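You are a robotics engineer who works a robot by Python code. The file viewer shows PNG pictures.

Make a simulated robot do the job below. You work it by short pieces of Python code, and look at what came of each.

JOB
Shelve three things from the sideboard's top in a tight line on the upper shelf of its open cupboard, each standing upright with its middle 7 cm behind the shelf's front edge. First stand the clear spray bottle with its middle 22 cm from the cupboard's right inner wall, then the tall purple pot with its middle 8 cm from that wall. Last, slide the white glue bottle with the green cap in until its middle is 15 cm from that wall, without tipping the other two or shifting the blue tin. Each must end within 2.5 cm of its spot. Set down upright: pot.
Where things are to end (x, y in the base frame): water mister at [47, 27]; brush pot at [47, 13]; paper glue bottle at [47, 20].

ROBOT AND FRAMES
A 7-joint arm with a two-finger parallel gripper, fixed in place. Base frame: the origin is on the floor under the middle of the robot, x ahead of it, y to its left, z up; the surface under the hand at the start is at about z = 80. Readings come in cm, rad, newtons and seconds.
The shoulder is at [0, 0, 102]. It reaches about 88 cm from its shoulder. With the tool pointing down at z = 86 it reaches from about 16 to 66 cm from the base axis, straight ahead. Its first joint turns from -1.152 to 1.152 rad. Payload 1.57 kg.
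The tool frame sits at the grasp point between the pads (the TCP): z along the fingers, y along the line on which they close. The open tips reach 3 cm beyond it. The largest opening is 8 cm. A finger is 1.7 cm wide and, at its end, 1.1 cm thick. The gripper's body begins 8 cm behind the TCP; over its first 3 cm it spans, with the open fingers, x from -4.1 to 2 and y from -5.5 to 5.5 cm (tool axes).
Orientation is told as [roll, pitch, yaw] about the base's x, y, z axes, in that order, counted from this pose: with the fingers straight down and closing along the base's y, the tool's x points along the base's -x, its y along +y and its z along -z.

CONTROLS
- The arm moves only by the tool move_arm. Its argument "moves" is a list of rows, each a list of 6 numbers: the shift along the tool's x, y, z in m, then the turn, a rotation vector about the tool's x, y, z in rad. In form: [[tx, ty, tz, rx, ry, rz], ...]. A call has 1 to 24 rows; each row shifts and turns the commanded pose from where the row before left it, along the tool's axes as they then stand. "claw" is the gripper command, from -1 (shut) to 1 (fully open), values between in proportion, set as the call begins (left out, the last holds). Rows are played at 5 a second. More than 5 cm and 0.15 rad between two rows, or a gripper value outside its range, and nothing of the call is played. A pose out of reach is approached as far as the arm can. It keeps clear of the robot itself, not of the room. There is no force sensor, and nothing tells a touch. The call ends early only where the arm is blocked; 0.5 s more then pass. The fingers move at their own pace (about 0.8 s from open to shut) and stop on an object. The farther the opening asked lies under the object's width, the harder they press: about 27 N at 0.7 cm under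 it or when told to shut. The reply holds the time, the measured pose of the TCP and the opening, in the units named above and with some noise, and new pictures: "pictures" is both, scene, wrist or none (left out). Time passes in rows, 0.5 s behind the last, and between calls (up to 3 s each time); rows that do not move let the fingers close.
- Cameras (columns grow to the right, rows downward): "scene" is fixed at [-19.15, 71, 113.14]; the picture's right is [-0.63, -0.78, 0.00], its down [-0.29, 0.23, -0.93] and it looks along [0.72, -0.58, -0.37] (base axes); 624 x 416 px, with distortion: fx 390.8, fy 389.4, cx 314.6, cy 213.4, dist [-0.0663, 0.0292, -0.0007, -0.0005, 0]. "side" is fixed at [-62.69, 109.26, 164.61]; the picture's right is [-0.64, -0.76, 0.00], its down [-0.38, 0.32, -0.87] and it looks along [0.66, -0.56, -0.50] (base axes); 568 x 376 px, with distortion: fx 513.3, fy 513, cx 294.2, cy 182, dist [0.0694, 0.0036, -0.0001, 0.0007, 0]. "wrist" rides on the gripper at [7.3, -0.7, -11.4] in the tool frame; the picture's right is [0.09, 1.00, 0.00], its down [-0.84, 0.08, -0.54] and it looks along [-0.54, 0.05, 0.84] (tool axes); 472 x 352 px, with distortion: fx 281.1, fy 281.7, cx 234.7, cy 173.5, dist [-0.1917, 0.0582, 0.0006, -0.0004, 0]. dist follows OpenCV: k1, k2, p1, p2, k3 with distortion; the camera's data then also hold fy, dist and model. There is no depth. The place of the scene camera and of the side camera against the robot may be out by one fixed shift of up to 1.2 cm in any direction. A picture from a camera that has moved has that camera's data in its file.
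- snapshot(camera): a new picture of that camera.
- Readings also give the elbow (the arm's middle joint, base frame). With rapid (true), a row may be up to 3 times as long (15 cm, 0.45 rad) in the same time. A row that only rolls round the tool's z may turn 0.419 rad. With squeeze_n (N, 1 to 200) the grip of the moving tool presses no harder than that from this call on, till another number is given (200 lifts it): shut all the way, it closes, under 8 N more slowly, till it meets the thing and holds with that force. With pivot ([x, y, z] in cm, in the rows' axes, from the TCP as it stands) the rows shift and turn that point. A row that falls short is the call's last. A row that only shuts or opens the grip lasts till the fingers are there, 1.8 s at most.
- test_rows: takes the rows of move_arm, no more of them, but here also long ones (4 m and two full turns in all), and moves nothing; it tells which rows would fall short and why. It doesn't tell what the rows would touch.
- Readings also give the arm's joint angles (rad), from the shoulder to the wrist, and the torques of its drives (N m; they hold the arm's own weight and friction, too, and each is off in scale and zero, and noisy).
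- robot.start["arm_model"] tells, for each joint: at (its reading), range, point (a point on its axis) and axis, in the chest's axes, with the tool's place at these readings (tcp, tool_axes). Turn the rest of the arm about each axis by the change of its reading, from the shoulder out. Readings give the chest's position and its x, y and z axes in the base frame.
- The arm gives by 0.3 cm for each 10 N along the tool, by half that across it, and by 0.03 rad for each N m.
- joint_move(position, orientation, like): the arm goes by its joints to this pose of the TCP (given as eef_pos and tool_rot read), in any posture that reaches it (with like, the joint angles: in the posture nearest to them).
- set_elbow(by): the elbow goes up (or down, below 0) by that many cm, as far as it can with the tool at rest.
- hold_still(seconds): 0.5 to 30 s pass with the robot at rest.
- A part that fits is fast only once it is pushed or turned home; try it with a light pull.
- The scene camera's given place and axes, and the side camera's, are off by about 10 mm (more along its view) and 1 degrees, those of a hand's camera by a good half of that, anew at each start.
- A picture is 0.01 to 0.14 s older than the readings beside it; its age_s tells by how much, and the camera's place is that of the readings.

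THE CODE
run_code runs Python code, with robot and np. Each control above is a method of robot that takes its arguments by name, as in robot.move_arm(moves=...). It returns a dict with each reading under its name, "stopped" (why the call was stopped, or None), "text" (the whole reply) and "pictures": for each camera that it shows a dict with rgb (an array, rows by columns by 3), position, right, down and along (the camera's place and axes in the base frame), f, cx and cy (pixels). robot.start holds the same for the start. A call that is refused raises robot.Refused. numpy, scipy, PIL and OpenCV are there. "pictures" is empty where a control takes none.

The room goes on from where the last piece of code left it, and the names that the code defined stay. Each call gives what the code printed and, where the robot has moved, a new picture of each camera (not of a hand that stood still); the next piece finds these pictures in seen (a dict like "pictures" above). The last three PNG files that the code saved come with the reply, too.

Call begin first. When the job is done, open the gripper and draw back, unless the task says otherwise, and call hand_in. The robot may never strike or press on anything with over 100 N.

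Request:
begin()

```text
The code runs in /workdir/runs/start0.
time_s: 0.0
eef_pos: [41.15, 21.1, 107.97]
tool_rot: [0.0, -0.001, -0.001]
gripper_width: 7.99
joint angles: [-0.475, 0.346, 0.138, 1.34, 0.0, 1.319, 0.475]
joint torques: [-0.57, -10.06, -6.53, -4.47, 0.03, -0.09, 0.01]
elbow: [15.52, 8.11, 134.33]
chest position: [-0.01, 0.07, 101.98]
chest axes: [[1.0, -0.0002, 0.0], [0.0002, 1.0, 0.0], [0.0, 0.0, 1.0]]
at 0 s; pictures: scene, wrist, side
```

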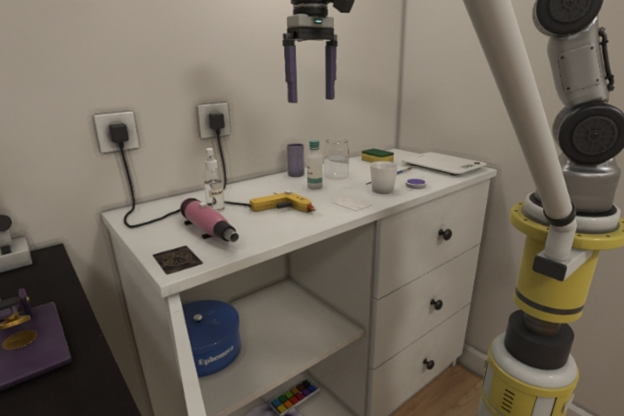

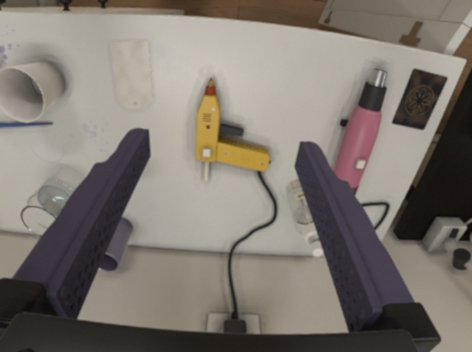

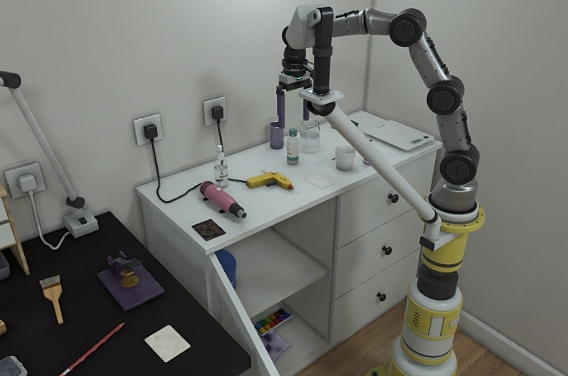

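```python
import pprint
s=robot.start
for k,v in s.items():
    if k!='pictures': print(k, v)
for k,p in s['pictures'].items():
    print(k,{a:b for a,b in p.items() if a!='rgb'})
from PIL import Image
for k,p in s['pictures'].items():
    im=Image.fromarray(p['rgb']); im=im.resize((im.width*3,im.height*3),Image.LANCZOS); im.save(f's_{k}.png')
```

```text
stopped None
text time_s: 0.0
eef_pos: [41.15, 21.1, 107.97]
tool_rot: [0.0, -0.001, -0.001]
gripper_width: 7.99
joint angles: [-0.475, 0.346, 0.138, 1.34, 0.0, 1.319, 0.475]
joint torques: [-0.57, -10.06, -6.53, -4.47, 0.03, -0.09, 0.01]
elbow: [15.52, 8.11, 134.33]
chest position: [-0.01, 0.07, 101.98]
chest axes: [[1.0, -0.0002, 0.0], [0.0002, 1.0, 0.0], [0.0, 0.0, 1.0]]
time_s 0.0
eef_pos [41.15, 21.1, 107.97]
tool_rot [0.0, -0.001, -0.001]
gripper_width 7.99
joint angles [-0.475, 0.346, 0.138, 1.34, 0.0, 1.319, 0.475]
joint torques [-0.57, -10.06, -6.53, -4.47, 0.03, -0.09, 0.01]
elbow [15.52, 8.11, 134.33]
chest position [-0.01, 0.07, 101.98]
chest axes [[1.0, -0.0002, 0.0], [0.0002, 1.0, 0.0], [0.0, 0.0, 1.0]]
arm_model {'at': [-0.47473, 0.34575, 0.13718, 1.33954, 0.0, 1.31912, 0.4749], 'range': [[-1.11701, 1.11701], [-1.46608, 2.05949], [-0.45379, 1.65806], [0.03491, 2.56563], [-2.86234, 2.86234], [-2.00713, 2.00713], [-3.00197, 3.00197]], 'point': [[0.0, 0.0, -11.8], [0.0, 0.0, 0.0], [5.57, 2.86, 17.39], [15.46, 7.95, 32.42], [24.1, 12.39, 32.88], [41.11, 21.13, 27.96], [41.11, 21.13, 21.36]], 'axis': [[0.0, 0.0, -1.0], [-0.4571, 0.8894, 0.0], [-0.4571, 0.8894, 0.0], [-0.4571, 0.8894, 0.0], [0.8614, 0.4427, -0.2491], [-0.4571, 0.8894, 0.0], [0.0001, 0.0, -1.0]], 'slides': [False, False, False, False, False, False, False], 'tcp': [41.11, 21.13, 5.86], 'tool_axes': [[-1.0, 0.0003, -0.0001], [0.0003, 1.0, 0.0], [0.0001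, 0.0, -1.0]]}
scene {'position': array([-19.15,  71.  , 113.14]), 'right': array([-0.6281, -0.7782,  0.    ]), 'down': array([-0.2864,  0.2312, -0.9298]), 'along': array([ 0.7235, -0.584 , -0.3681]), 'f': 390.8, 'cx': 314.6, 'cy': 213.4, 'fy': 389.4, 'dist': array([-0.0663,  0.0292, -0.0007, -0.0005,  0.    ]), 'model': 'radial', 'age_s': 0.085}
wrist {'position': array([ 33.91,  20.41, 119.42]), 'right': array([-9.250e-02,  9.957e-01,  6.000e-04]), 'down': array([0.8371, 0.0775, 0.5414]), 'along': array([ 0.5391,  0.0505, -0.8407]), 'f': 281.1, 'cx': 234.7, 'cy': 173.5, 'fy': 281.7, 'dist': array([-0.1917,  0.0582,  0.0006, -0.0004,  0.    ]), 'model': 'radial', 'age_s': 0.042}
side {'position': array([-62.69, 109.26, 164.61]), 'right': array([-0.6448, -0.7644,  0.    ]), 'down': array([-0.3818,  0.3221, -0.8663]), 'along': array([ 0.6622, -0.5586, -0.4995]), 'f': 513.3, 'cx': 294.2, 'cy': 182.0, 'fy': 513.0, 'dist': array([ 0.0694,  0.0036, -0.0001,  0.0007,  0.    ]), 'model': 'radial', 'age_s': 0.065}
at 0 s; pictures: s_scene.png, s_wrist.png, s_side.png
```

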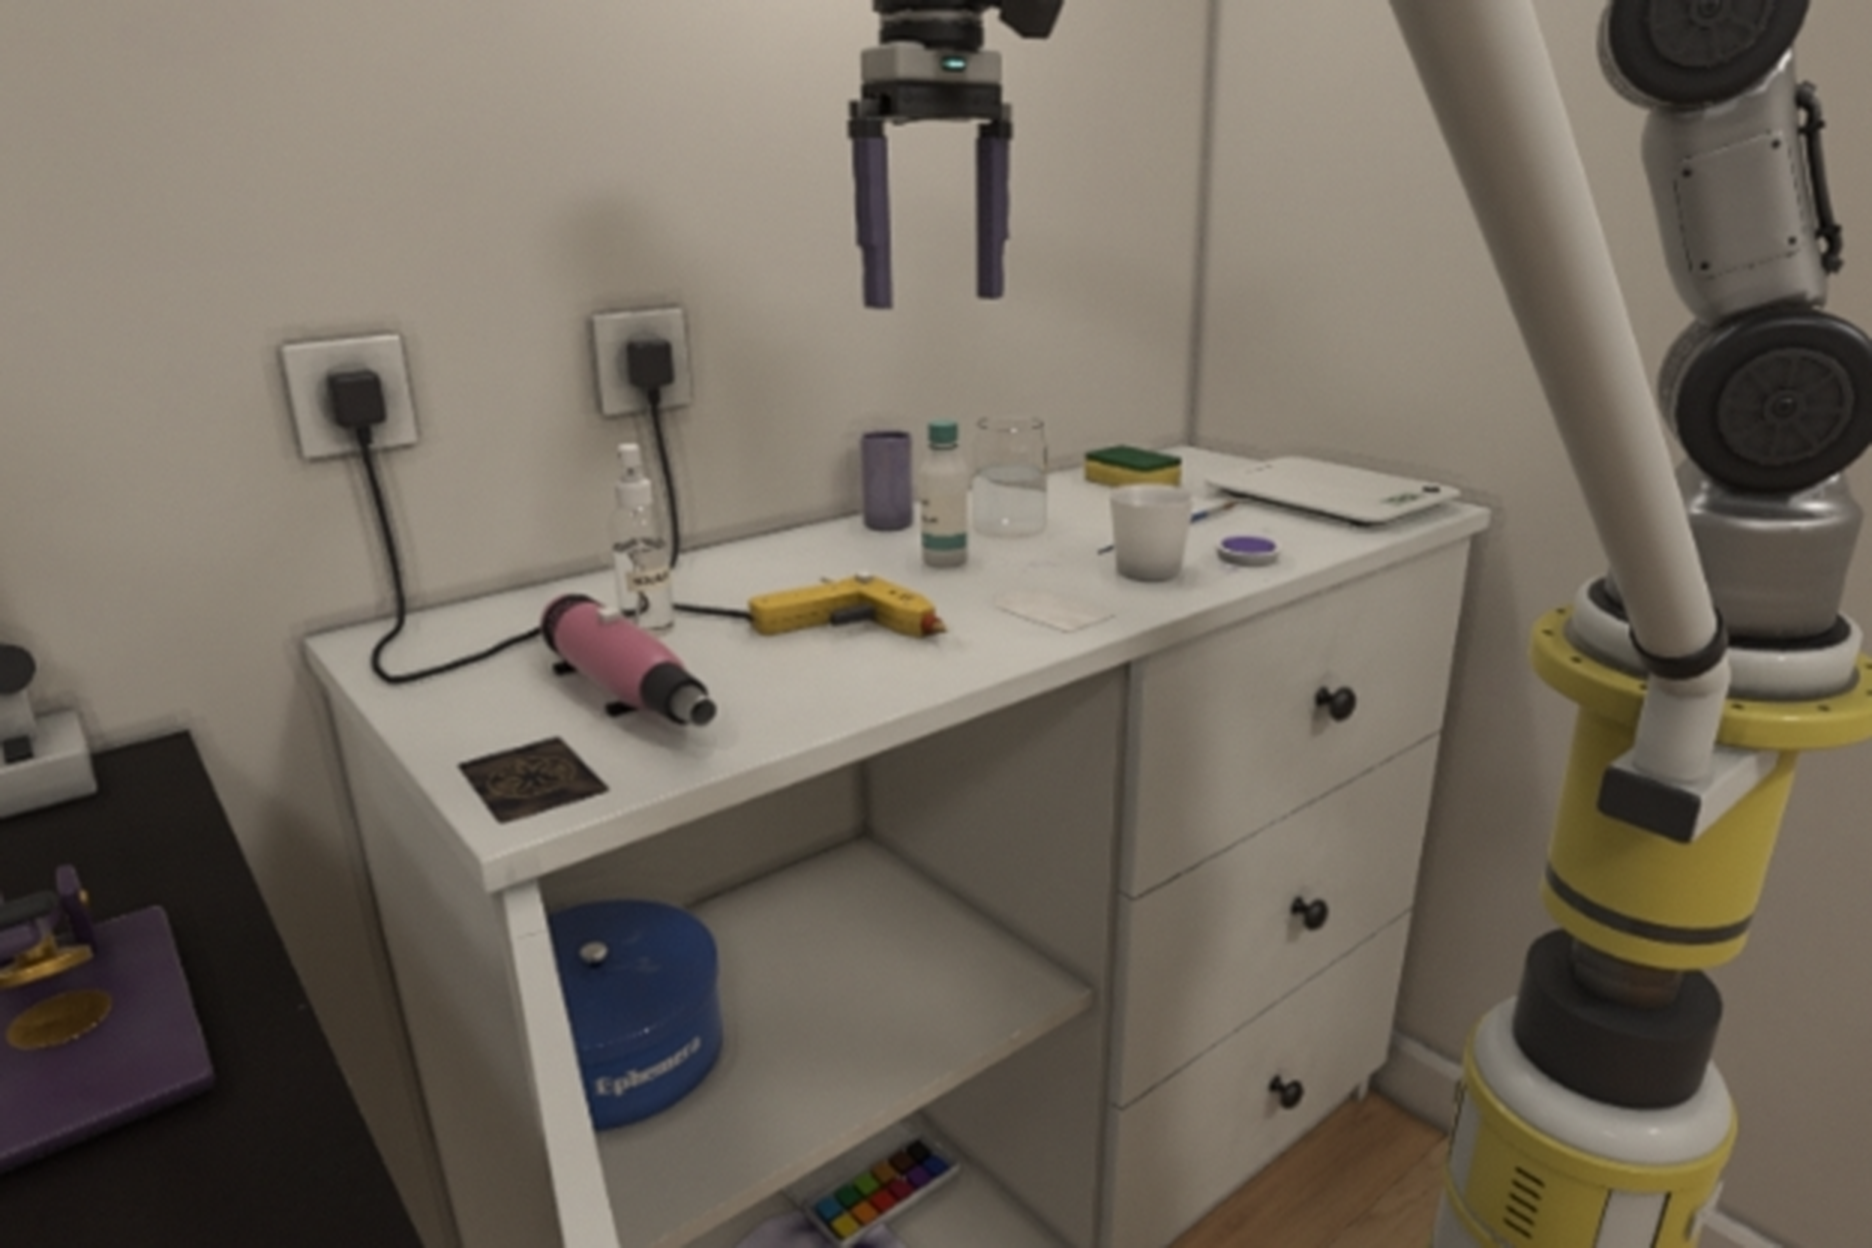

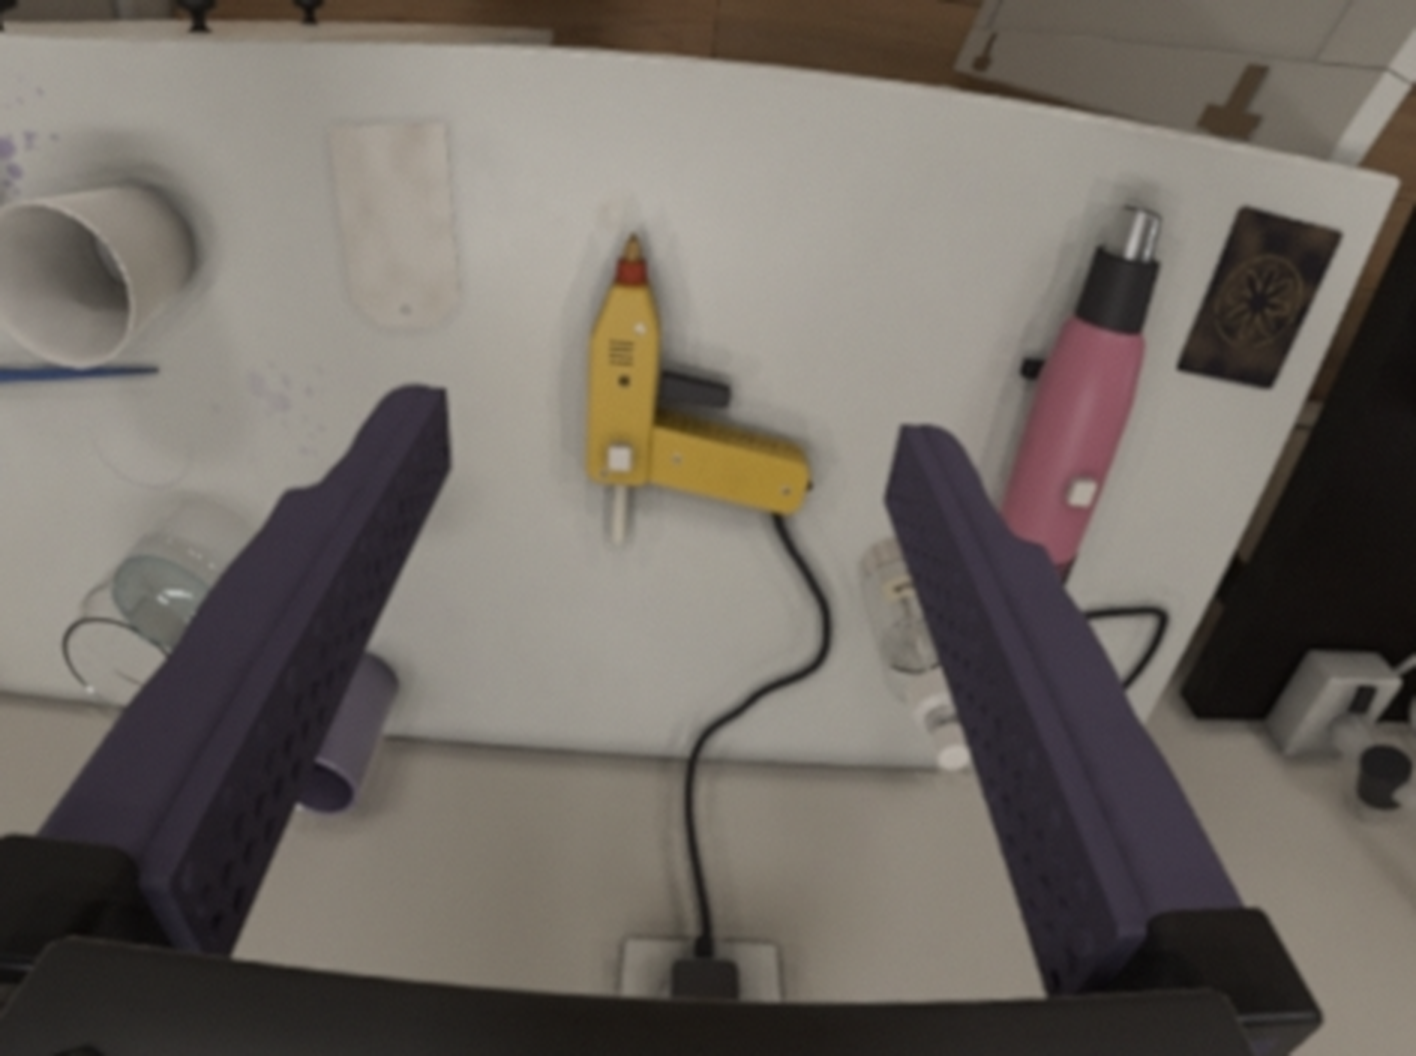

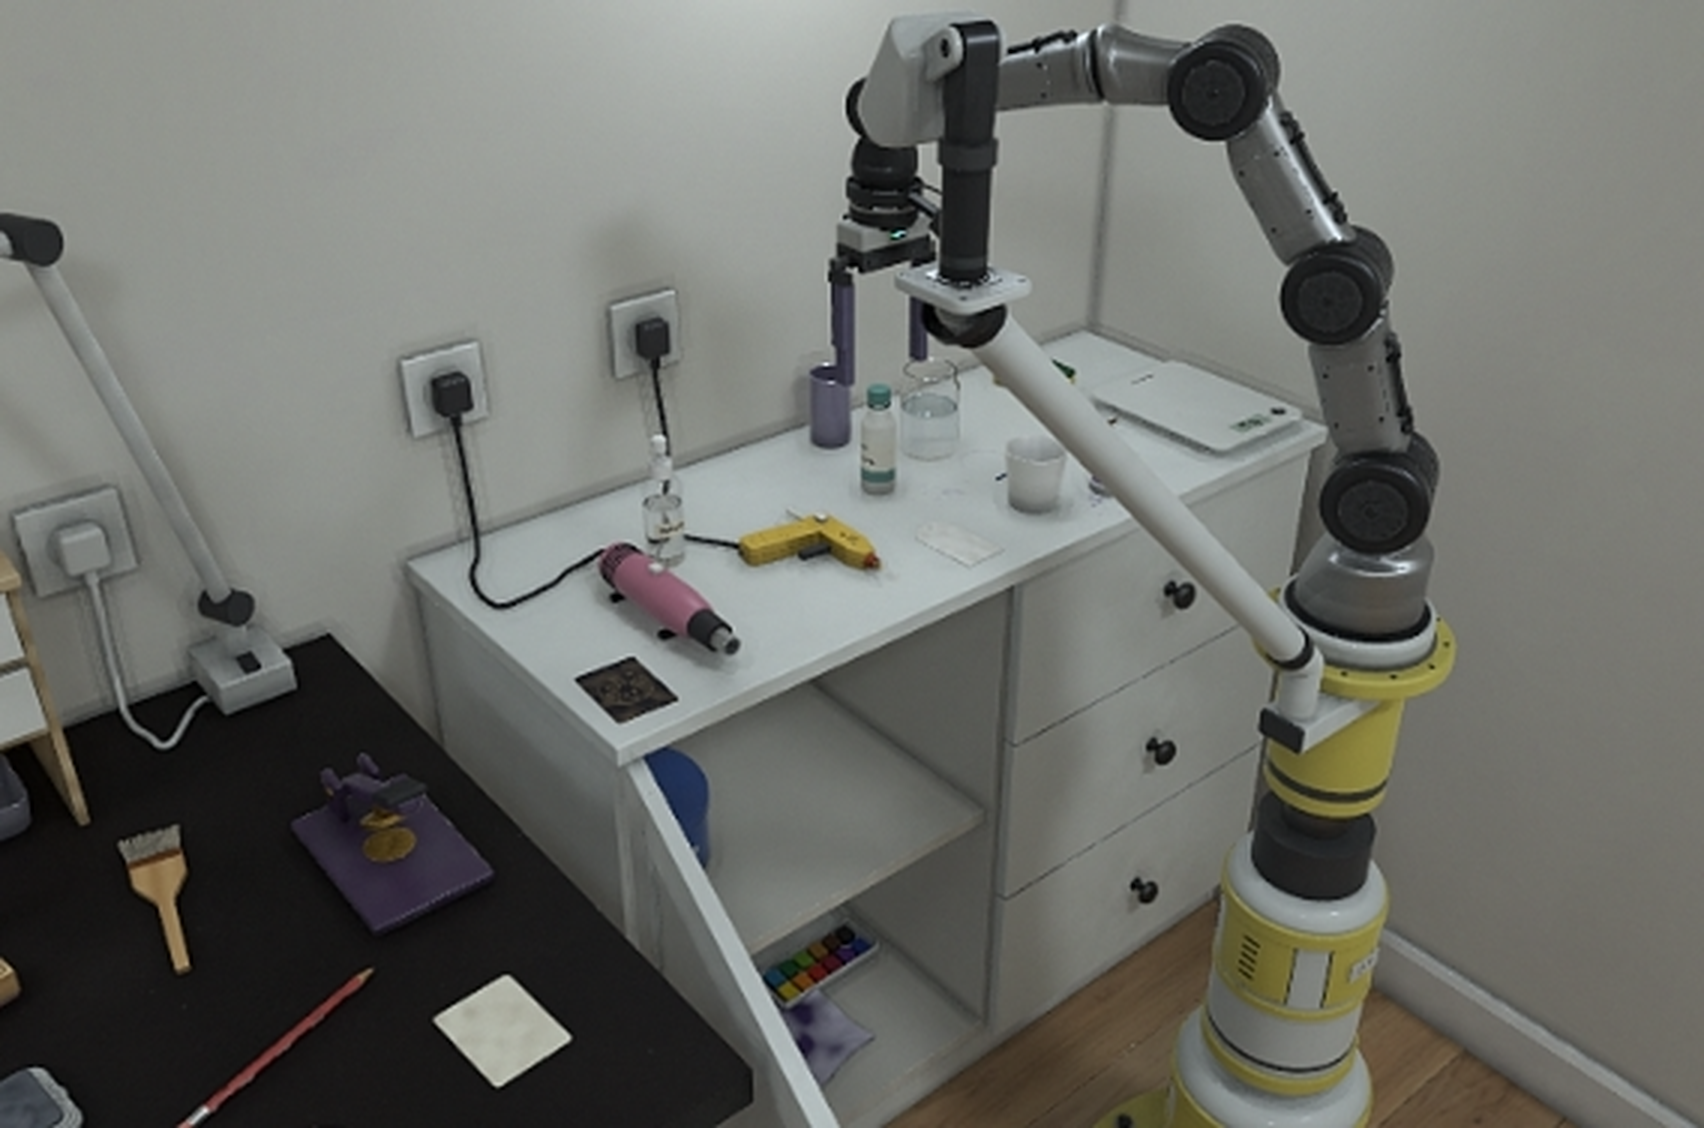

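```python
import cv2
from scipy.spatial.transform import Rotation as Rot
from PIL import Image, ImageDraw
def K(p): return np.array([[p['f'],0,p['cx']],[0,p.get('fy',p['f']),p['cy']],[0,0,1.]])
def Rc(p): return np.array([p['right'],p['down'],p['along']],float)
def ray(p,u,v):
    x=cv2.undistortPointsIter(np.array([[[u,v]]],float),K(p),np.array(p['dist'],float),None,None,(3,100,1e-9))[0,0]
    d=Rc(p).T@np.array([x[0],x[1],1.]); return np.array(p['position'],float), d/np.linalg.norm(d)
def proj(p,X):
    X=np.atleast_2d(np.array(X,float)); Xc=(X-np.array(p['position']))@Rc(p).T
    return cv2.projectPoints(Xc,np.zeros(3),np.zeros(3),K(p),np.array(p['dist'],float))[0][:,0]
def hit(p,u,v,val,ax=2):
    o,d=ray(p,u,v); return o+d*(val-o[ax])/d[ax]
def tri(obs):
    A=np.zeros((3,3));b=np.zeros(3);rs=[]
    for p,u,v in obs:
        o,d=ray(p,u,v);M=np.eye(3)-np.outer(d,d);A+=M;b+=M@o;rs.append((o,M))
    X=np.linalg.solve(A,b); return X,[round(float(np.linalg.norm(M@(X-o))),2) for o,M in rs]
np.set_printoptions(precision=2,suppress=True)
S=s['pictures']['scene'];W=s['pictures']['wrist'];D=s['pictures']['side']
f=lambda u,v:((u+.5)/3-.5,(v+.5)/3-.5)
def T(name,**kw):
    obs=[({'S':S,'W':W,'D':D}[k],*f(*v)) for k,v in kw.items()]
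    print(name,*tri(obs))
T('top FL corner',S=(483,865),W=(1397,178),D=(617,752))
T('top BL',S=(306,638),D=(408,562))
T('top FR',S=(1488,512),D=(1327,428))
T('card',S=(558,738),W=(1178,369),D=(633,657))
T('card',S=(608,789),W=(1242,207),D=(677,699))
T('card',S=(501,823),W=(1341,233),D=(619,724))
T('gun tip',S=(945,628),W=(634,236),D=(882,565))
T('mister top',S=(628,447),W=(953,757),D=(658,438))
T('pot top',S=(886,436),W=(322,785),D=(829,370))
T('glue top',S=(943,425),D=(879,388))
T('shelf FR',S=(1090,992),D=(983,812))
for n,uv in [('top FL',(483,865)),('top BL',(306,638)),('FR',(1488,512)),('mister',(647,622)),('pot',(888,522)),('glue',(945,559)),('jar',(1010,525)),('cup',(1150,567))]:
    print(n,hit(S,*f(*uv),80))
for n,uv in [('top FL',(617,752)),('top BL',(408,562)),('FR',(1327,428)),('mister',(666,555)),('pot',(830,440)),('glue',(878,486))]:
    print(n,hit(D,*f(*uv),80))
for uv in [(0,36),(550,45),(1000,95),(1397,178),(400,737),(900,768),(1150,715)]:
    print(uv,hit(W,*f(*uv),80))
```

```text
top FL corner [36.36 56.5  79.72] [0.65, 0.96, 0.52]
top BL [79.23 56.51 80.01] [0.59, 0.59]
top FR [ 34.98 -44.57  81.71] [0.41, 0.41]
card [47.96 47.69 80.02] [0.66, 0.86, 0.52]
card [39.21 48.17 80.14] [0.66, 1.02, 0.49]
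card [39.46 54.38 80.03] [0.66, 0.96, 0.51]
gun tip [44.14 18.92 81.67] [0.76, 1.11, 0.35]
mister top [62.21 34.71 94.46] [0.75, 0.7, 0.42]
pot top [74.37  2.21 89.11] [0.67, 0.86, 0.26]
glue top [59.99  6.89 93.2 ] [0.33, 0.33]
shelf FR [33.97 12.96 51.54] [0.12, 0.12]
top FL [36.33 57.16 80.  ]
top BL [78.02 57.1  80.  ]
FR [ 38.65 -51.51  80.  ]
mister [64.3  34.42 80.  ]
pot [75.86  1.86 80.  ]
glue [62.26  5.26 80.  ]
jar [67.09 -7.21 80.  ]
cup [48.6  -7.87 80.  ]
top FL [36.83 56.41 80.  ]
top BL [79.99 55.82 80.  ]
FR [ 36.41 -47.46  80.  ]
mister [63.42 33.88 80.  ]
pot [74.29  2.48 80.  ]
glue [60.94  5.84 80.  ]
(0, 36) [ 35.88 -11.75  80.  ]
(550, 45) [35.61 13.9  80.  ]
(1000, 95) [35.56 33.75 80.  ]
(1397, 178) [35.77 55.21 80.  ]
(400, 737) [78.86  3.28 80.  ]
(900, 768) [78.53 38.43 80.  ]
(1150, 715) [72.41 55.54 80.  ]
at 0 s; pictures: none, as the robot has not moved
```

```python
am=s['arm_model']; q0=np.array(am['at']); PT=np.array(am['point']); AX=np.array(am['axis']); AX/=np.linalg.norm(AX,axis=1)[:,None]
RNG=np.array(am['range']); CH=np.array([0,0,102.])
print(np.array(am['tool_axes']))
def fk(q,full=False):
    R=np.eye(3);t=np.zeros(3);pts=[];axs=[];Ts=[]
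    for i in range(7):
        pts.append(R@PT[i]+t+CH);axs.append(R@AX[i])
        Ri=Rot.from_rotvec(AX[i]*(q[i]-q0[i])).as_matrix()
        t=t+R@(PT[i]-Ri@PT[i]);R=R@Ri;Ts.append((R.copy(),t.copy()))
    p=R@np.array(am['tcp'])+t+CH; Rt=R@np.array(am['tool_axes']).T
    return (p,Rt,np.array(pts),np.array(axs)) if full else (p,Rt)
R0=np.diag([-1.,1,-1])
def rpy2R(r): return Rot.from_euler('xyz',r).as_matrix()@R0
def R2rpy(R): return Rot.from_matrix(R@R0.T).as_euler('xyz')
def side(yaw,down,camtop=True):
    y=np.radians(yaw);d=np.radians(down)
    z=np.array([np.cos(y)*np.cos(d),np.sin(y)*np.cos(d),-np.sin(d)])
    x=np.array([np.cos(y)*np.sin(d),np.sin(y)*np.sin(d),np.cos(d)])
    if not camtop: x=-x
    return np.array([x,np.cross(z,x),z]).T
from scipy.optimize import least_squares
def ik(p,R,qi,w=0.02):
    qi=np.clip(np.array(qi,float),RNG[:,0]+1e-3,RNG[:,1]-1e-3)
    def r(q):
        pp,RR=fk(q); return np.r_[pp-p,30*Rot.from_matrix(RR@R.T).as_rotvec(),w*(q-qi)]
    o=least_squares(r,qi,bounds=(RNG[:,0],RNG[:,1])); return o.x,np.linalg.norm(o.fun[:6])
for x in (38,39,40,41): print(x,hit(S,*f(1090,992),x,0),hit(D,*f(983,812),x,0),hit(S,*f(700,1220),x,0))
print('back corner',hit(S,*f(868,835),5,1), hit(S,*f(868,835),78,0))
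print('door', hit(S,*f(520,890),77.5),hit(S,*f(590,1247),77.5),hit(D,*f(635,765),77.5),hit(D,*f(848,1127),77.5))
rng=np.random.default_rng(0)
for name,p,yaw in [('mister',[63,34,87],20),('pot',[74.5,2.3,86],15),('glue',[61,6,87],5),('s1',[47,27,55],0),('s2',[47,13,54],0),('s3',[47,20,55],0)]:
  for dn in (15,30):
    sols=[]
    for k in range(12):
        q,e=ik(np.array(p,float),side(yaw,dn),rng.uniform(RNG[:,0],RNG[:,1]))
        if e<0.05: sols.append(q)
    print(name,dn,len(sols))
    for q in sols[:3]: print('   ',q,fk(q,True)[2][[3,5]].ravel())
```

```text
[[-1.  0. -0.]
 [ 0.  1.  0.]
 [ 0.  0. -1.]]
38 [38.    8.45 46.68] [38.    9.05 47.01] [38.   46.77 45.97]
39 [39.    7.36 45.51] [39.    8.05 45.85] [39.   46.35 44.79]
40 [40.    6.26 44.35] [40.    7.06 44.68] [40.   45.92 43.62]
41 [41.    5.17 43.19] [41.    6.06 43.51] [41.   45.5  42.44]
back corner [76.57  5.   43.37] [78.    4.01 42.32]
door [36.77 55.38 77.5 ] [12.55 61.85 77.5 ] [37.06 54.62 77.5 ] [-6.11 64.71 77.5 ]
mister 15 5
    [-0.56  0.72  0.79  0.98 -2.82  0.68 -0.2 ] [ 26.12  16.24 114.15  42.94  26.7   92.72]
    [-0.56  1.31 -0.45  1.77 -2.86  0.81 -0.14] [ 28.66  17.83 116.57  42.94  26.71  92.72]
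    [-0.56  0.7   0.84  0.94 -2.81  0.67 -0.21] [ 25.85  16.07 113.85  42.94  26.7   92.72]
mister 30 11
    [-0.55  0.95  0.11  1.42 -2.7   0.41 -0.31] [ 27.84  16.98 119.18  45.01  27.45  98.05]
    [-0.55  0.54  1.44  0.03  2.04 -0.19  1.19] [ 21.57  13.16 107.92  45.01  27.45  98.05]
    [-0.55  0.54  1.44  0.03 -1.1   0.19 -1.95] [ 21.57  13.16 107.92  45.01  27.45  98.05]
pot 15 4
    [0.06 0.98 0.4  1.11 2.65 0.7  0.3 ] [ 33.97  -2.03 113.01  53.88  -3.23  91.72]
    [ 0.06  1.08  0.17  1.27 -0.47 -0.73 -2.86] [ 34.71  -2.07 113.69  53.88  -3.23  91.72]
    [0.06 0.76 1.31 0.03 2.25 0.4  0.77] [ 27.48  -1.64 104.06  53.88  -3.23  91.72]
pot 30 11
    [0.05 0.81 0.68 0.79 2.08 0.31 0.88] [ 31.97  -1.51 113.55  56.01  -2.65  97.05]
    [ 0.05  1.33 -0.45  1.51 -0.81 -0.37 -2.53] [ 33.92  -1.6  116.09  56.01  -2.65  97.05]
    [ 0.05  0.84  0.59  0.87 -0.99 -0.32 -2.33] [ 32.4   -1.53 114.16  56.01  -2.65  97.05]
glue 15 0
glue 30 0
s1 15 4
    [-0.81  1.44  1.27  0.03  0.94 -1.05  2.81] [16.13 16.98 86.42 25.65 27.   60.72]
    [-0.81  1.8   0.05  1.3  -2.33  1.32  0.01] [24.05 25.31 89.81 25.65 27.   60.72]
    [-0.81  1.5   0.79  0.72 -2.3   1.22 -0.1 ] [21.03 22.14 89.12 25.65 27.   60.72]
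s1 30 7
    [-0.77  1.2   1.38  0.15  1.02 -0.79  2.74] [17.65 17.11 91.54 27.86 27.   66.05]
    [-0.77  1.21  1.18  0.47 -2.22  0.86 -0.26] [19.99 19.37 93.09 27.86 27.   66.05]
    [-0.77  1.2   1.37  0.18 -2.13  0.79 -0.39] [17.88 17.33 91.71 27.86 27.   66.05]
s2 15 1
    [-0.47  1.6   0.56  1.2  -2.69  1.5   0.1 ] [28.72 14.55 88.7  25.65 13.   59.72]
s2 30 7
    [-0.44  1.08  1.66  0.16  0.52 -0.83  3.  ] [18.96  8.85 92.53 27.86 13.   65.05]
    [-0.44  1.08  1.66  0.16  0.52 -0.83  3.  ] [18.96  8.85 92.53 27.86 13.   65.05]
    [-0.44  1.25  0.98  1.   -2.72  1.13  0.04] [27.54 12.85 94.23 27.86 13.   65.05]
s3 15 7
    [-0.66  1.62  0.44  1.21 -2.5   1.41  0.08] [26.35 20.55 89.89 25.65 20.   60.72]
    [-0.66  1.33  1.34  0.26  0.71 -1.15  3.  ] [18.72 14.6  88.54 25.65 20.   60.72]
    [-0.66  1.47  0.79  0.91 -2.49  1.34  0.02] [24.26 18.91 89.85 25.65 20.   60.72]
s3 30 8
    [-0.62  1.19  1.07  0.82 -2.5   1.   -0.04] [24.07 17.28 94.85 27.86 20.   66.05]
    [-0.62  1.23  0.98  0.91 -2.51  1.02 -0.02] [24.87 17.85 95.   27.86 20.   66.05]
    [-0.62  1.11  1.34  0.5   0.7  -0.9   3.  ] [21.17 15.2  94.04 27.86 20.   66.05]
at 0 s; pictures: none, as the robot has not moved
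```

```python
st={'r':s}; LOG=[]
def cur():
    r=st['r']; return np.array(r['eef_pos'],float), rpy2R(r['tool_rot'])
def upd(r,show=True):
    st['r']=r
    if show: print('t',r['time_s'],'p',r['eef_pos'],'rot',r['tool_rot'],'w',r['gripper_width'],'q',r['joint angles'],'tq',r['joint torques'],'stop',r['stopped'])
    return r
def rows_to(p0,Ra,p1,Rb,step=3.0,astep=0.1,ease=True):
    rv=Rot.from_matrix(Ra.T@Rb).as_rotvec(); L=np.linalg.norm(p1-p0)
    n=max(1,int(np.ceil(max(L/step,np.linalg.norm(rv)/astep)-1e-6)))
    w=np.ones(n)
    if ease and n>=2: w=np.r_[0.4,0.75,np.ones(n-1),0.75,0.4]
    w=w/w.sum(); rows=[];R=Ra.copy()
    for wi in w:
        rows.append(list(R.T@(p1-p0)*wi/100)+list(rv*wi)); R=R@Rot.from_rotvec(rv*wi).as_matrix()
    return [[float(a) for a in r] for r in rows]
def goto(p,R=None,step=3.0,astep=0.1,show=True,**kw):
    p0,Ra=cur(); R=Ra if R is None else R
    rows=rows_to(p0,Ra,np.array(p,float),R,step,astep)
    for i in range(0,len(rows),24):
        r=robot.move_arm(moves=rows[i:i+24],**kw); upd(r,show and i+24>=len(rows))
        if r['stopped']: print('STOPPED',r['text']); break
    return r
def snap(cam='wrist',name=None,sc=3):
    r=robot.snapshot(camera=cam); p=r['pictures'][cam]
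    p=dict(p); p['tcp'],p['Rt']=cur(); LOG.append((name,cam,p))
    if name:
        PIC[name]=p
        im=Image.fromarray(p['rgb']); im.resize((im.width*sc,im.height*sc),Image.LANCZOS).save(name+'.png')
    return p
PIC={}
goto([50,2,110],R0); snap('wrist','a1')
goto([54,32,110],R0); snap('wrist','a2')
goto([36,14,110],R0); snap('wrist','a3')
```

```text
t 2.7 p [50.04, 2.16, 110.22] rot [0.0, -0.001, -0.001] w 7.99 q [-0.042, 0.489, 0.072, 1.121, 0.0, 1.463, 0.044] tq [-0.44, -10.68, -7.0, -4.63, -0.05, 0.04, -0.09] stop None
t 5.4 p [53.05, 26.55, 109.59] rot [0.0, -0.002, -0.001] w 7.99 q [-0.464, 1.087, -0.098, 0.204, -0.002, 1.948, 0.464] tq [-0.58, -15.03, -7.62, -3.66, 0.11, -0.06, -0.02] stop None
t 8.1 p [35.98, 14.09, 110.04] rot [0.0, -0.001, -0.001] w 7.99 q [-0.37, 0.031, 0.332, 1.464, 0.0, 1.314, 0.37] tq [-0.75, -6.81, -6.11, -4.96, 0.03, 0.02, 0.06] stop None
at 8 s; pictures: scene, wrist, side, a1.png, a2.png, a3.png
```

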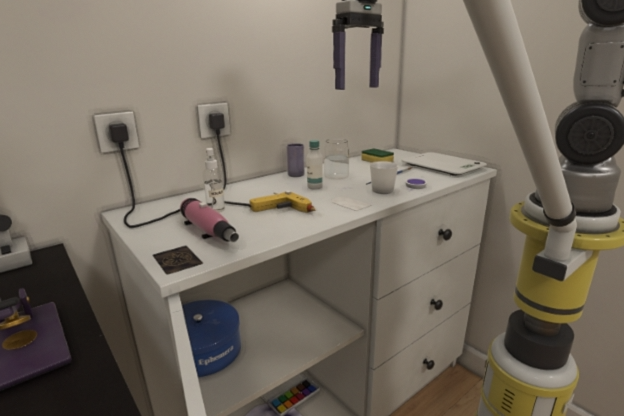

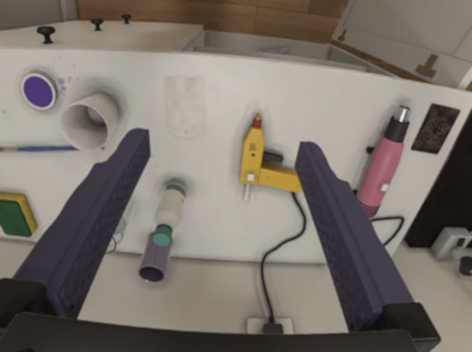

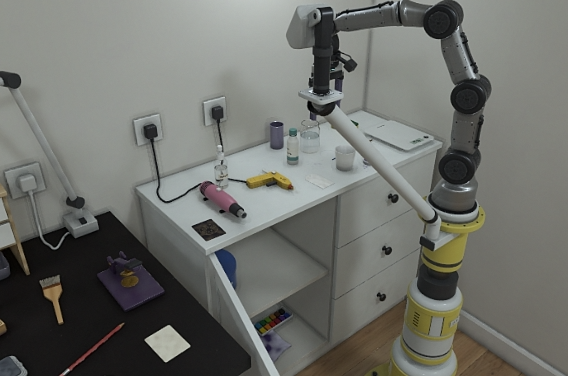

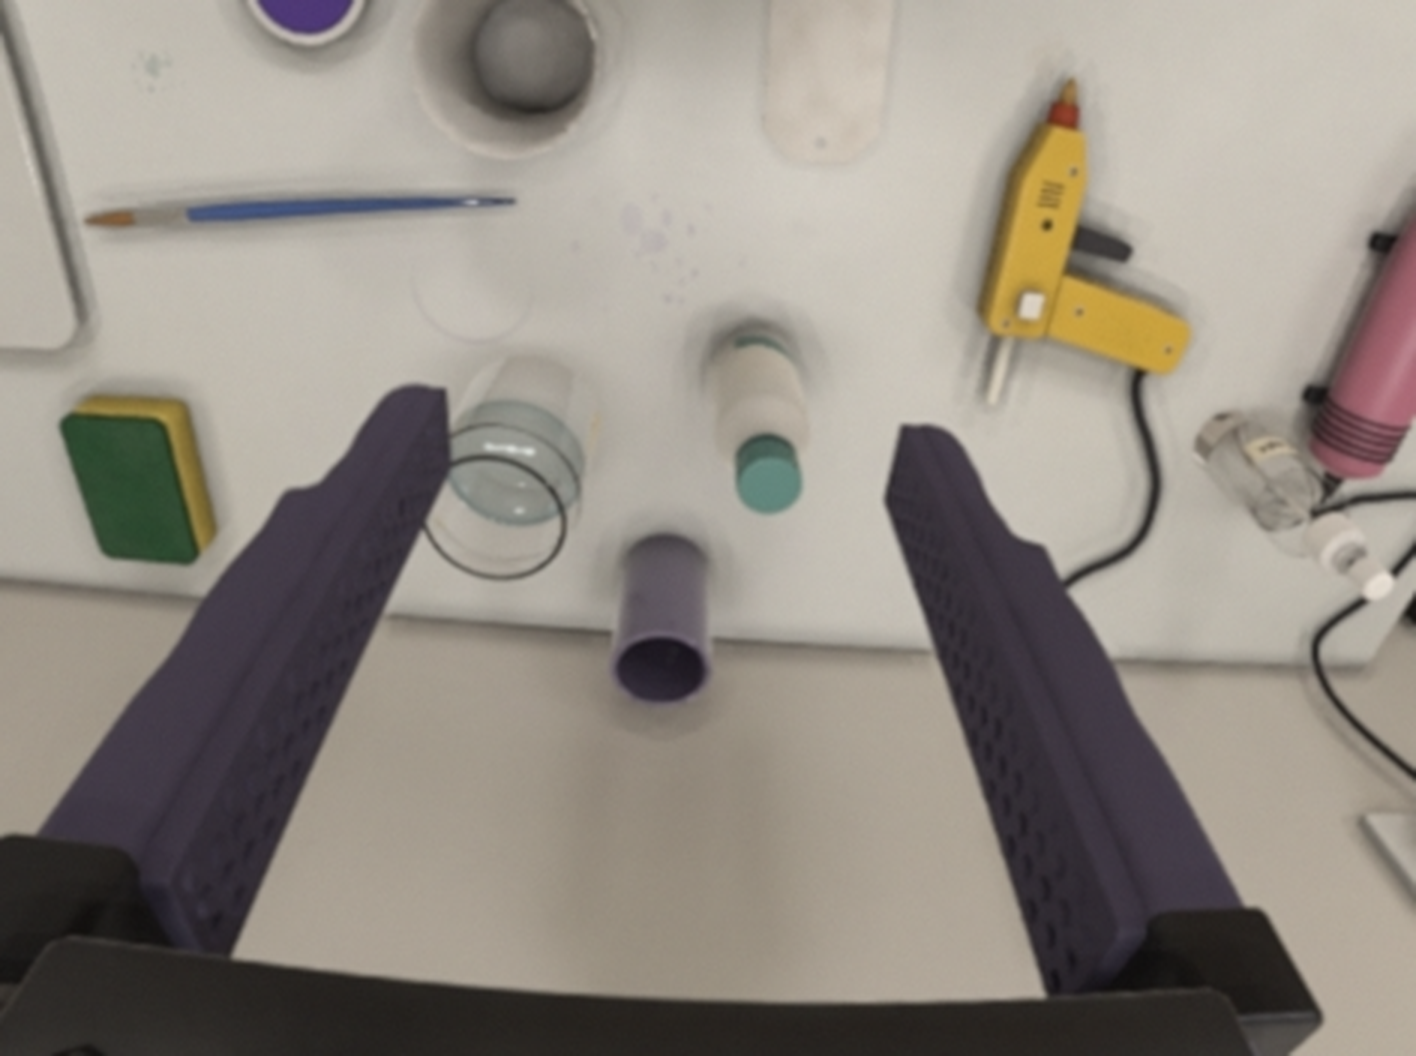

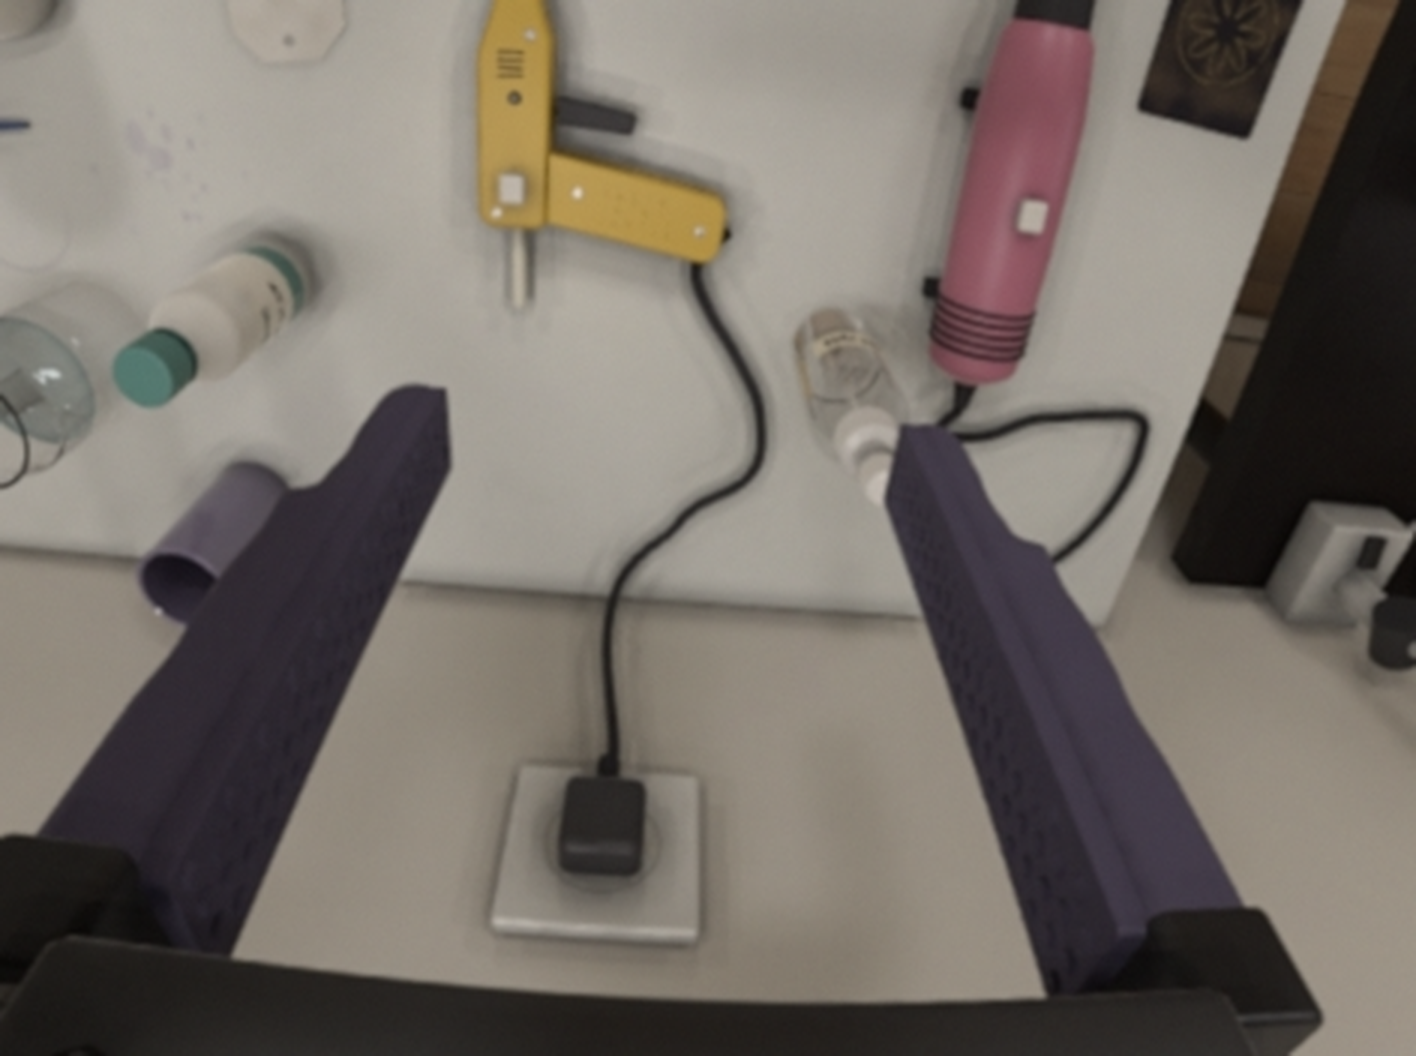

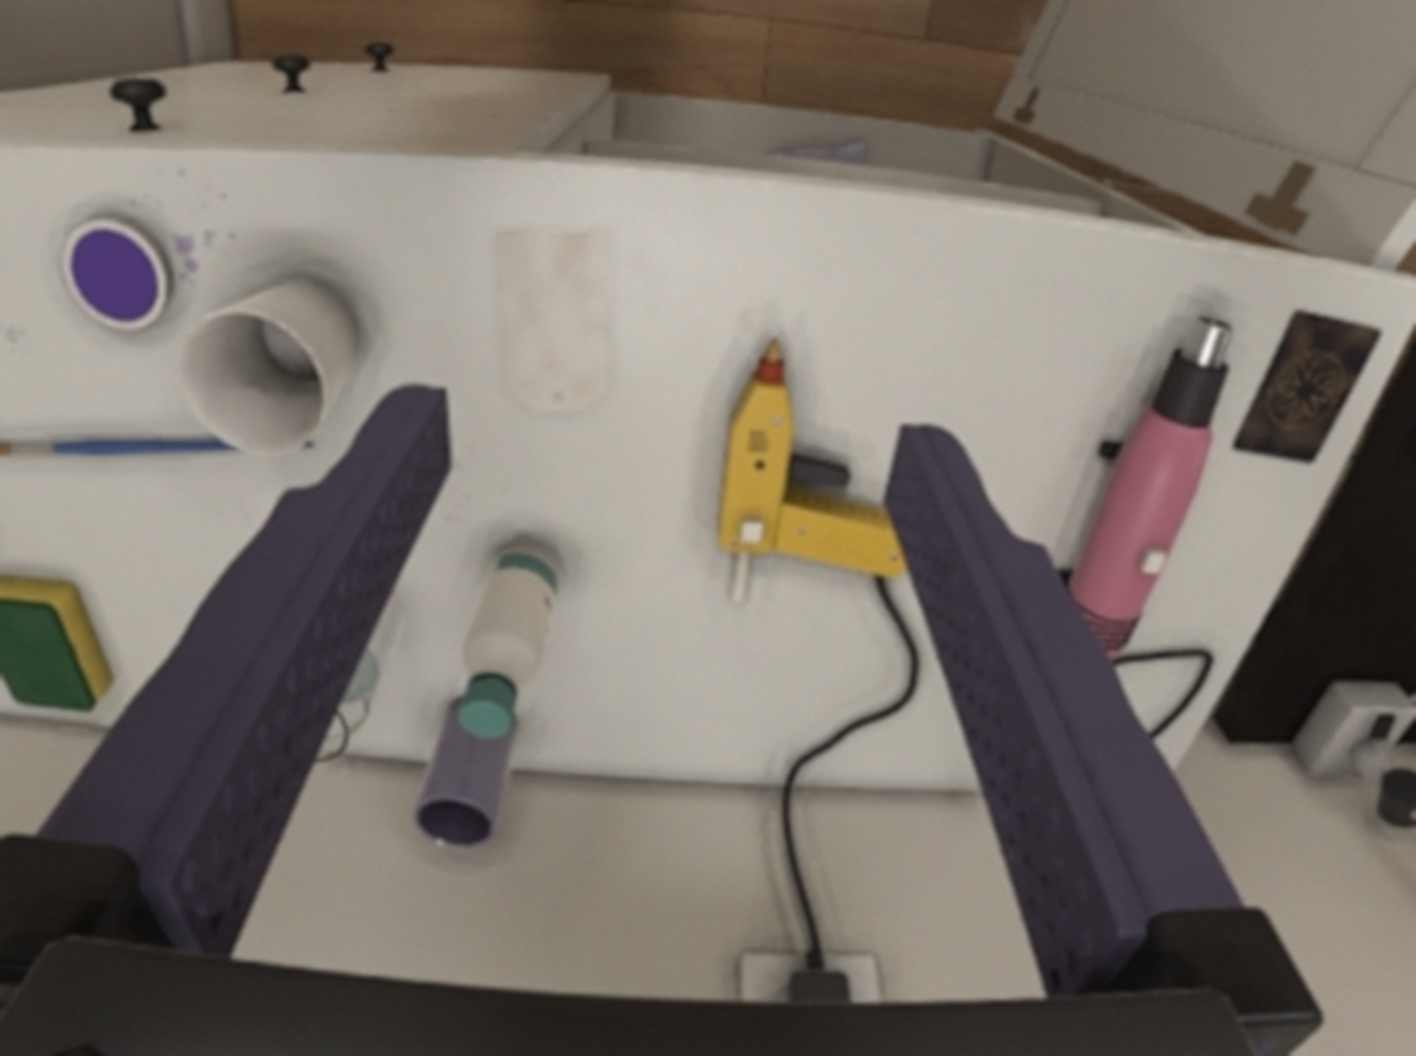

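```python
for p,yaw,dn in [([50,25,104],0,30),([50,25,108],0,30),([52,22,106],0,35),([55,20,106],-5,35),([62.3,34,87],10,35),([74,2,87],-35,45),([60.5,6,88],-15,35),([47,27,51],0,35),([47,13,51],0,45),([47,20,52],0,35),([30,27,60],0,35),([28,27,95],0,35),([28,27,80],0,35)]:
    q,e=ik(np.array(p,float),side(yaw,dn),[-0.5,0.8,0.5,1.2,-2.3,0.7,-0.3])
    print(p,yaw,dn,'q',q,'e',round(e,2),fk(q,True)[2][[3,5]].ravel())
```

```text
[50, 25, 104] 0 30 q [-0.68  0.26  0.31  1.79 -1.8   0.59 -0.91] e 0.0 [ 13.45  10.9  133.75  30.86  25.   115.05]
[50, 25, 108] 0 30 q [-0.68  0.24  0.24  1.77 -1.63  0.58 -1.11] e 0.0 [ 11.91   9.65 135.08  30.86  25.   119.05]
[52, 22, 106] 0 35 q [-0.58  0.28  0.19  1.79 -1.55  0.46 -1.23] e 0.0 [ 13.54   8.79 134.88  33.9   22.   118.67]
[55, 20, 106] -5 35 q [-0.53  0.34  0.18  1.7  -1.46  0.5  -1.31] e 0.0 [ 15.5    9.05 133.97  36.96  21.58 118.67]
[62.3, 34, 87] 10 35 q [-0.61  0.88  0.26  1.25 -1.99  0.38 -0.87] e 0.0 [ 26.46  18.36 118.93  44.47  30.86  99.67]
[74, 2, 87] -35 45 q [-0.18  1.14  0.07  0.84 -0.9   0.69 -1.75] e 0.0 [ 34.56   6.19 113.53  61.2   10.96 102.63]
[60.5, 6, 88] -15 35 q [-0.24  0.55  0.52  1.55 -2.26  0.54 -0.5 ] e 0.0 [ 26.34   6.55 124.26  43.01  10.69 100.67]
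[47, 27, 51] 0 35 q [-0.75  1.48  0.61  0.93 -2.32  0.87 -0.11] e 0.0 [24.16 22.57 92.13 28.9  27.   63.67]
[47, 13, 51] 0 45 q [-0.39  1.29  0.78  1.12 -2.77  0.83  0.03] e 0.0 [30.11 12.48 95.78 31.37 13.   66.63]
[47, 20, 52] 0 35 q [-0.61  1.37  0.75  1.03 -2.54  0.96  0.  ] e 0.0 [26.68 18.47 93.73 28.9  20.   64.67]
[30, 27, 60] 0 35 q [-1.12  1.21  0.59  1.62 -2.19  1.09  0.29] e 1.02 [ 15.17  31.12 101.59  12.86  26.38  72.88]
[28, 27, 95] 0 35 q [-1.12  0.37  0.05  2.42 -1.81  0.82 -0.36] e 2.62 [  7.32  15.01 135.01  12.39  25.41 108.22]
[28, 27, 80] 0 35 q [-1.12  0.81  0.19  2.31 -2.16  1.02  0.2 ] e 2.62 [ 13.35  27.39 122.32  12.39  25.41  93.22]
at 8 s; pictures: none, as the robot has not moved
```

```python
def Q(): return np.array(st['r']['joint angles'])
pg=np.array([52,22,107.]);Rg=side(0,35)
qg,e=ik(pg,Rg,[-0.5,0.3,0.4,1.6,-1.5,0.5,-1.2]);print(qg,e)
for t in np.linspace(0,1,6): print(fk(Q()*(1-t)+qg*t)[0])
print(R2rpy(Rg))
r=upd(robot.joint_move(position=[float(a) for a in pg],orientation=[float(a) for a in R2rpy(Rg)],like=[float(a) for a in qg]))
print(r['text']); print(cur()[1],Rg)
snap('wrist','b1')
```

```text
[-0.58  0.19  0.33  1.68 -1.45  0.47 -1.35] 9.984333204261635e-06
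[ 36.03  13.98 110.04]
[ 40.52  11.37 108.41]
[ 45.03  10.71 108.14]
[ 48.93  12.46 108.39]
[ 51.48  16.48 108.25]
[ 52.  22. 107.]
[0.   0.96 3.14]
t 10.8 p [51.98, 22.04, 106.99] rot [0.006, 0.963, -3.134] w 7.99 q [-0.578, 0.166, 0.387, 1.646, -1.442, 0.471, -1.361] tq [-0.43, -9.46, -6.86, -4.28, -0.21, 0.0, 0.06] stop None
time_s: 10.8
eef_pos: [51.98, 22.04, 106.99]
tool_rot: [0.006, 0.963, -3.134]
gripper_width: 7.99
joint angles: [-0.578, 0.166, 0.387, 1.646, -1.442, 0.471, -1.361]
joint torques: [-0.43, -9.46, -6.86, -4.28, -0.21, 0.0, 0.06]
elbow: [12.8, 8.32, 134.25]
chest position: [-0.01, 0.07, 101.98]
chest axes: [[1.0, 0.0, 0.0], [0.0, 1.0, 0.0], [0.0, 0.0, 1.0]]
[[ 0.57  0.    0.82]
 [ 0.   -1.    0.  ]
 [ 0.82  0.   -0.57]] [[ 0.57  0.    0.82]
 [ 0.   -1.    0.  ]
 [ 0.82  0.   -0.57]]
at 11 s; pictures: scene, wrist, side, b1.png
```

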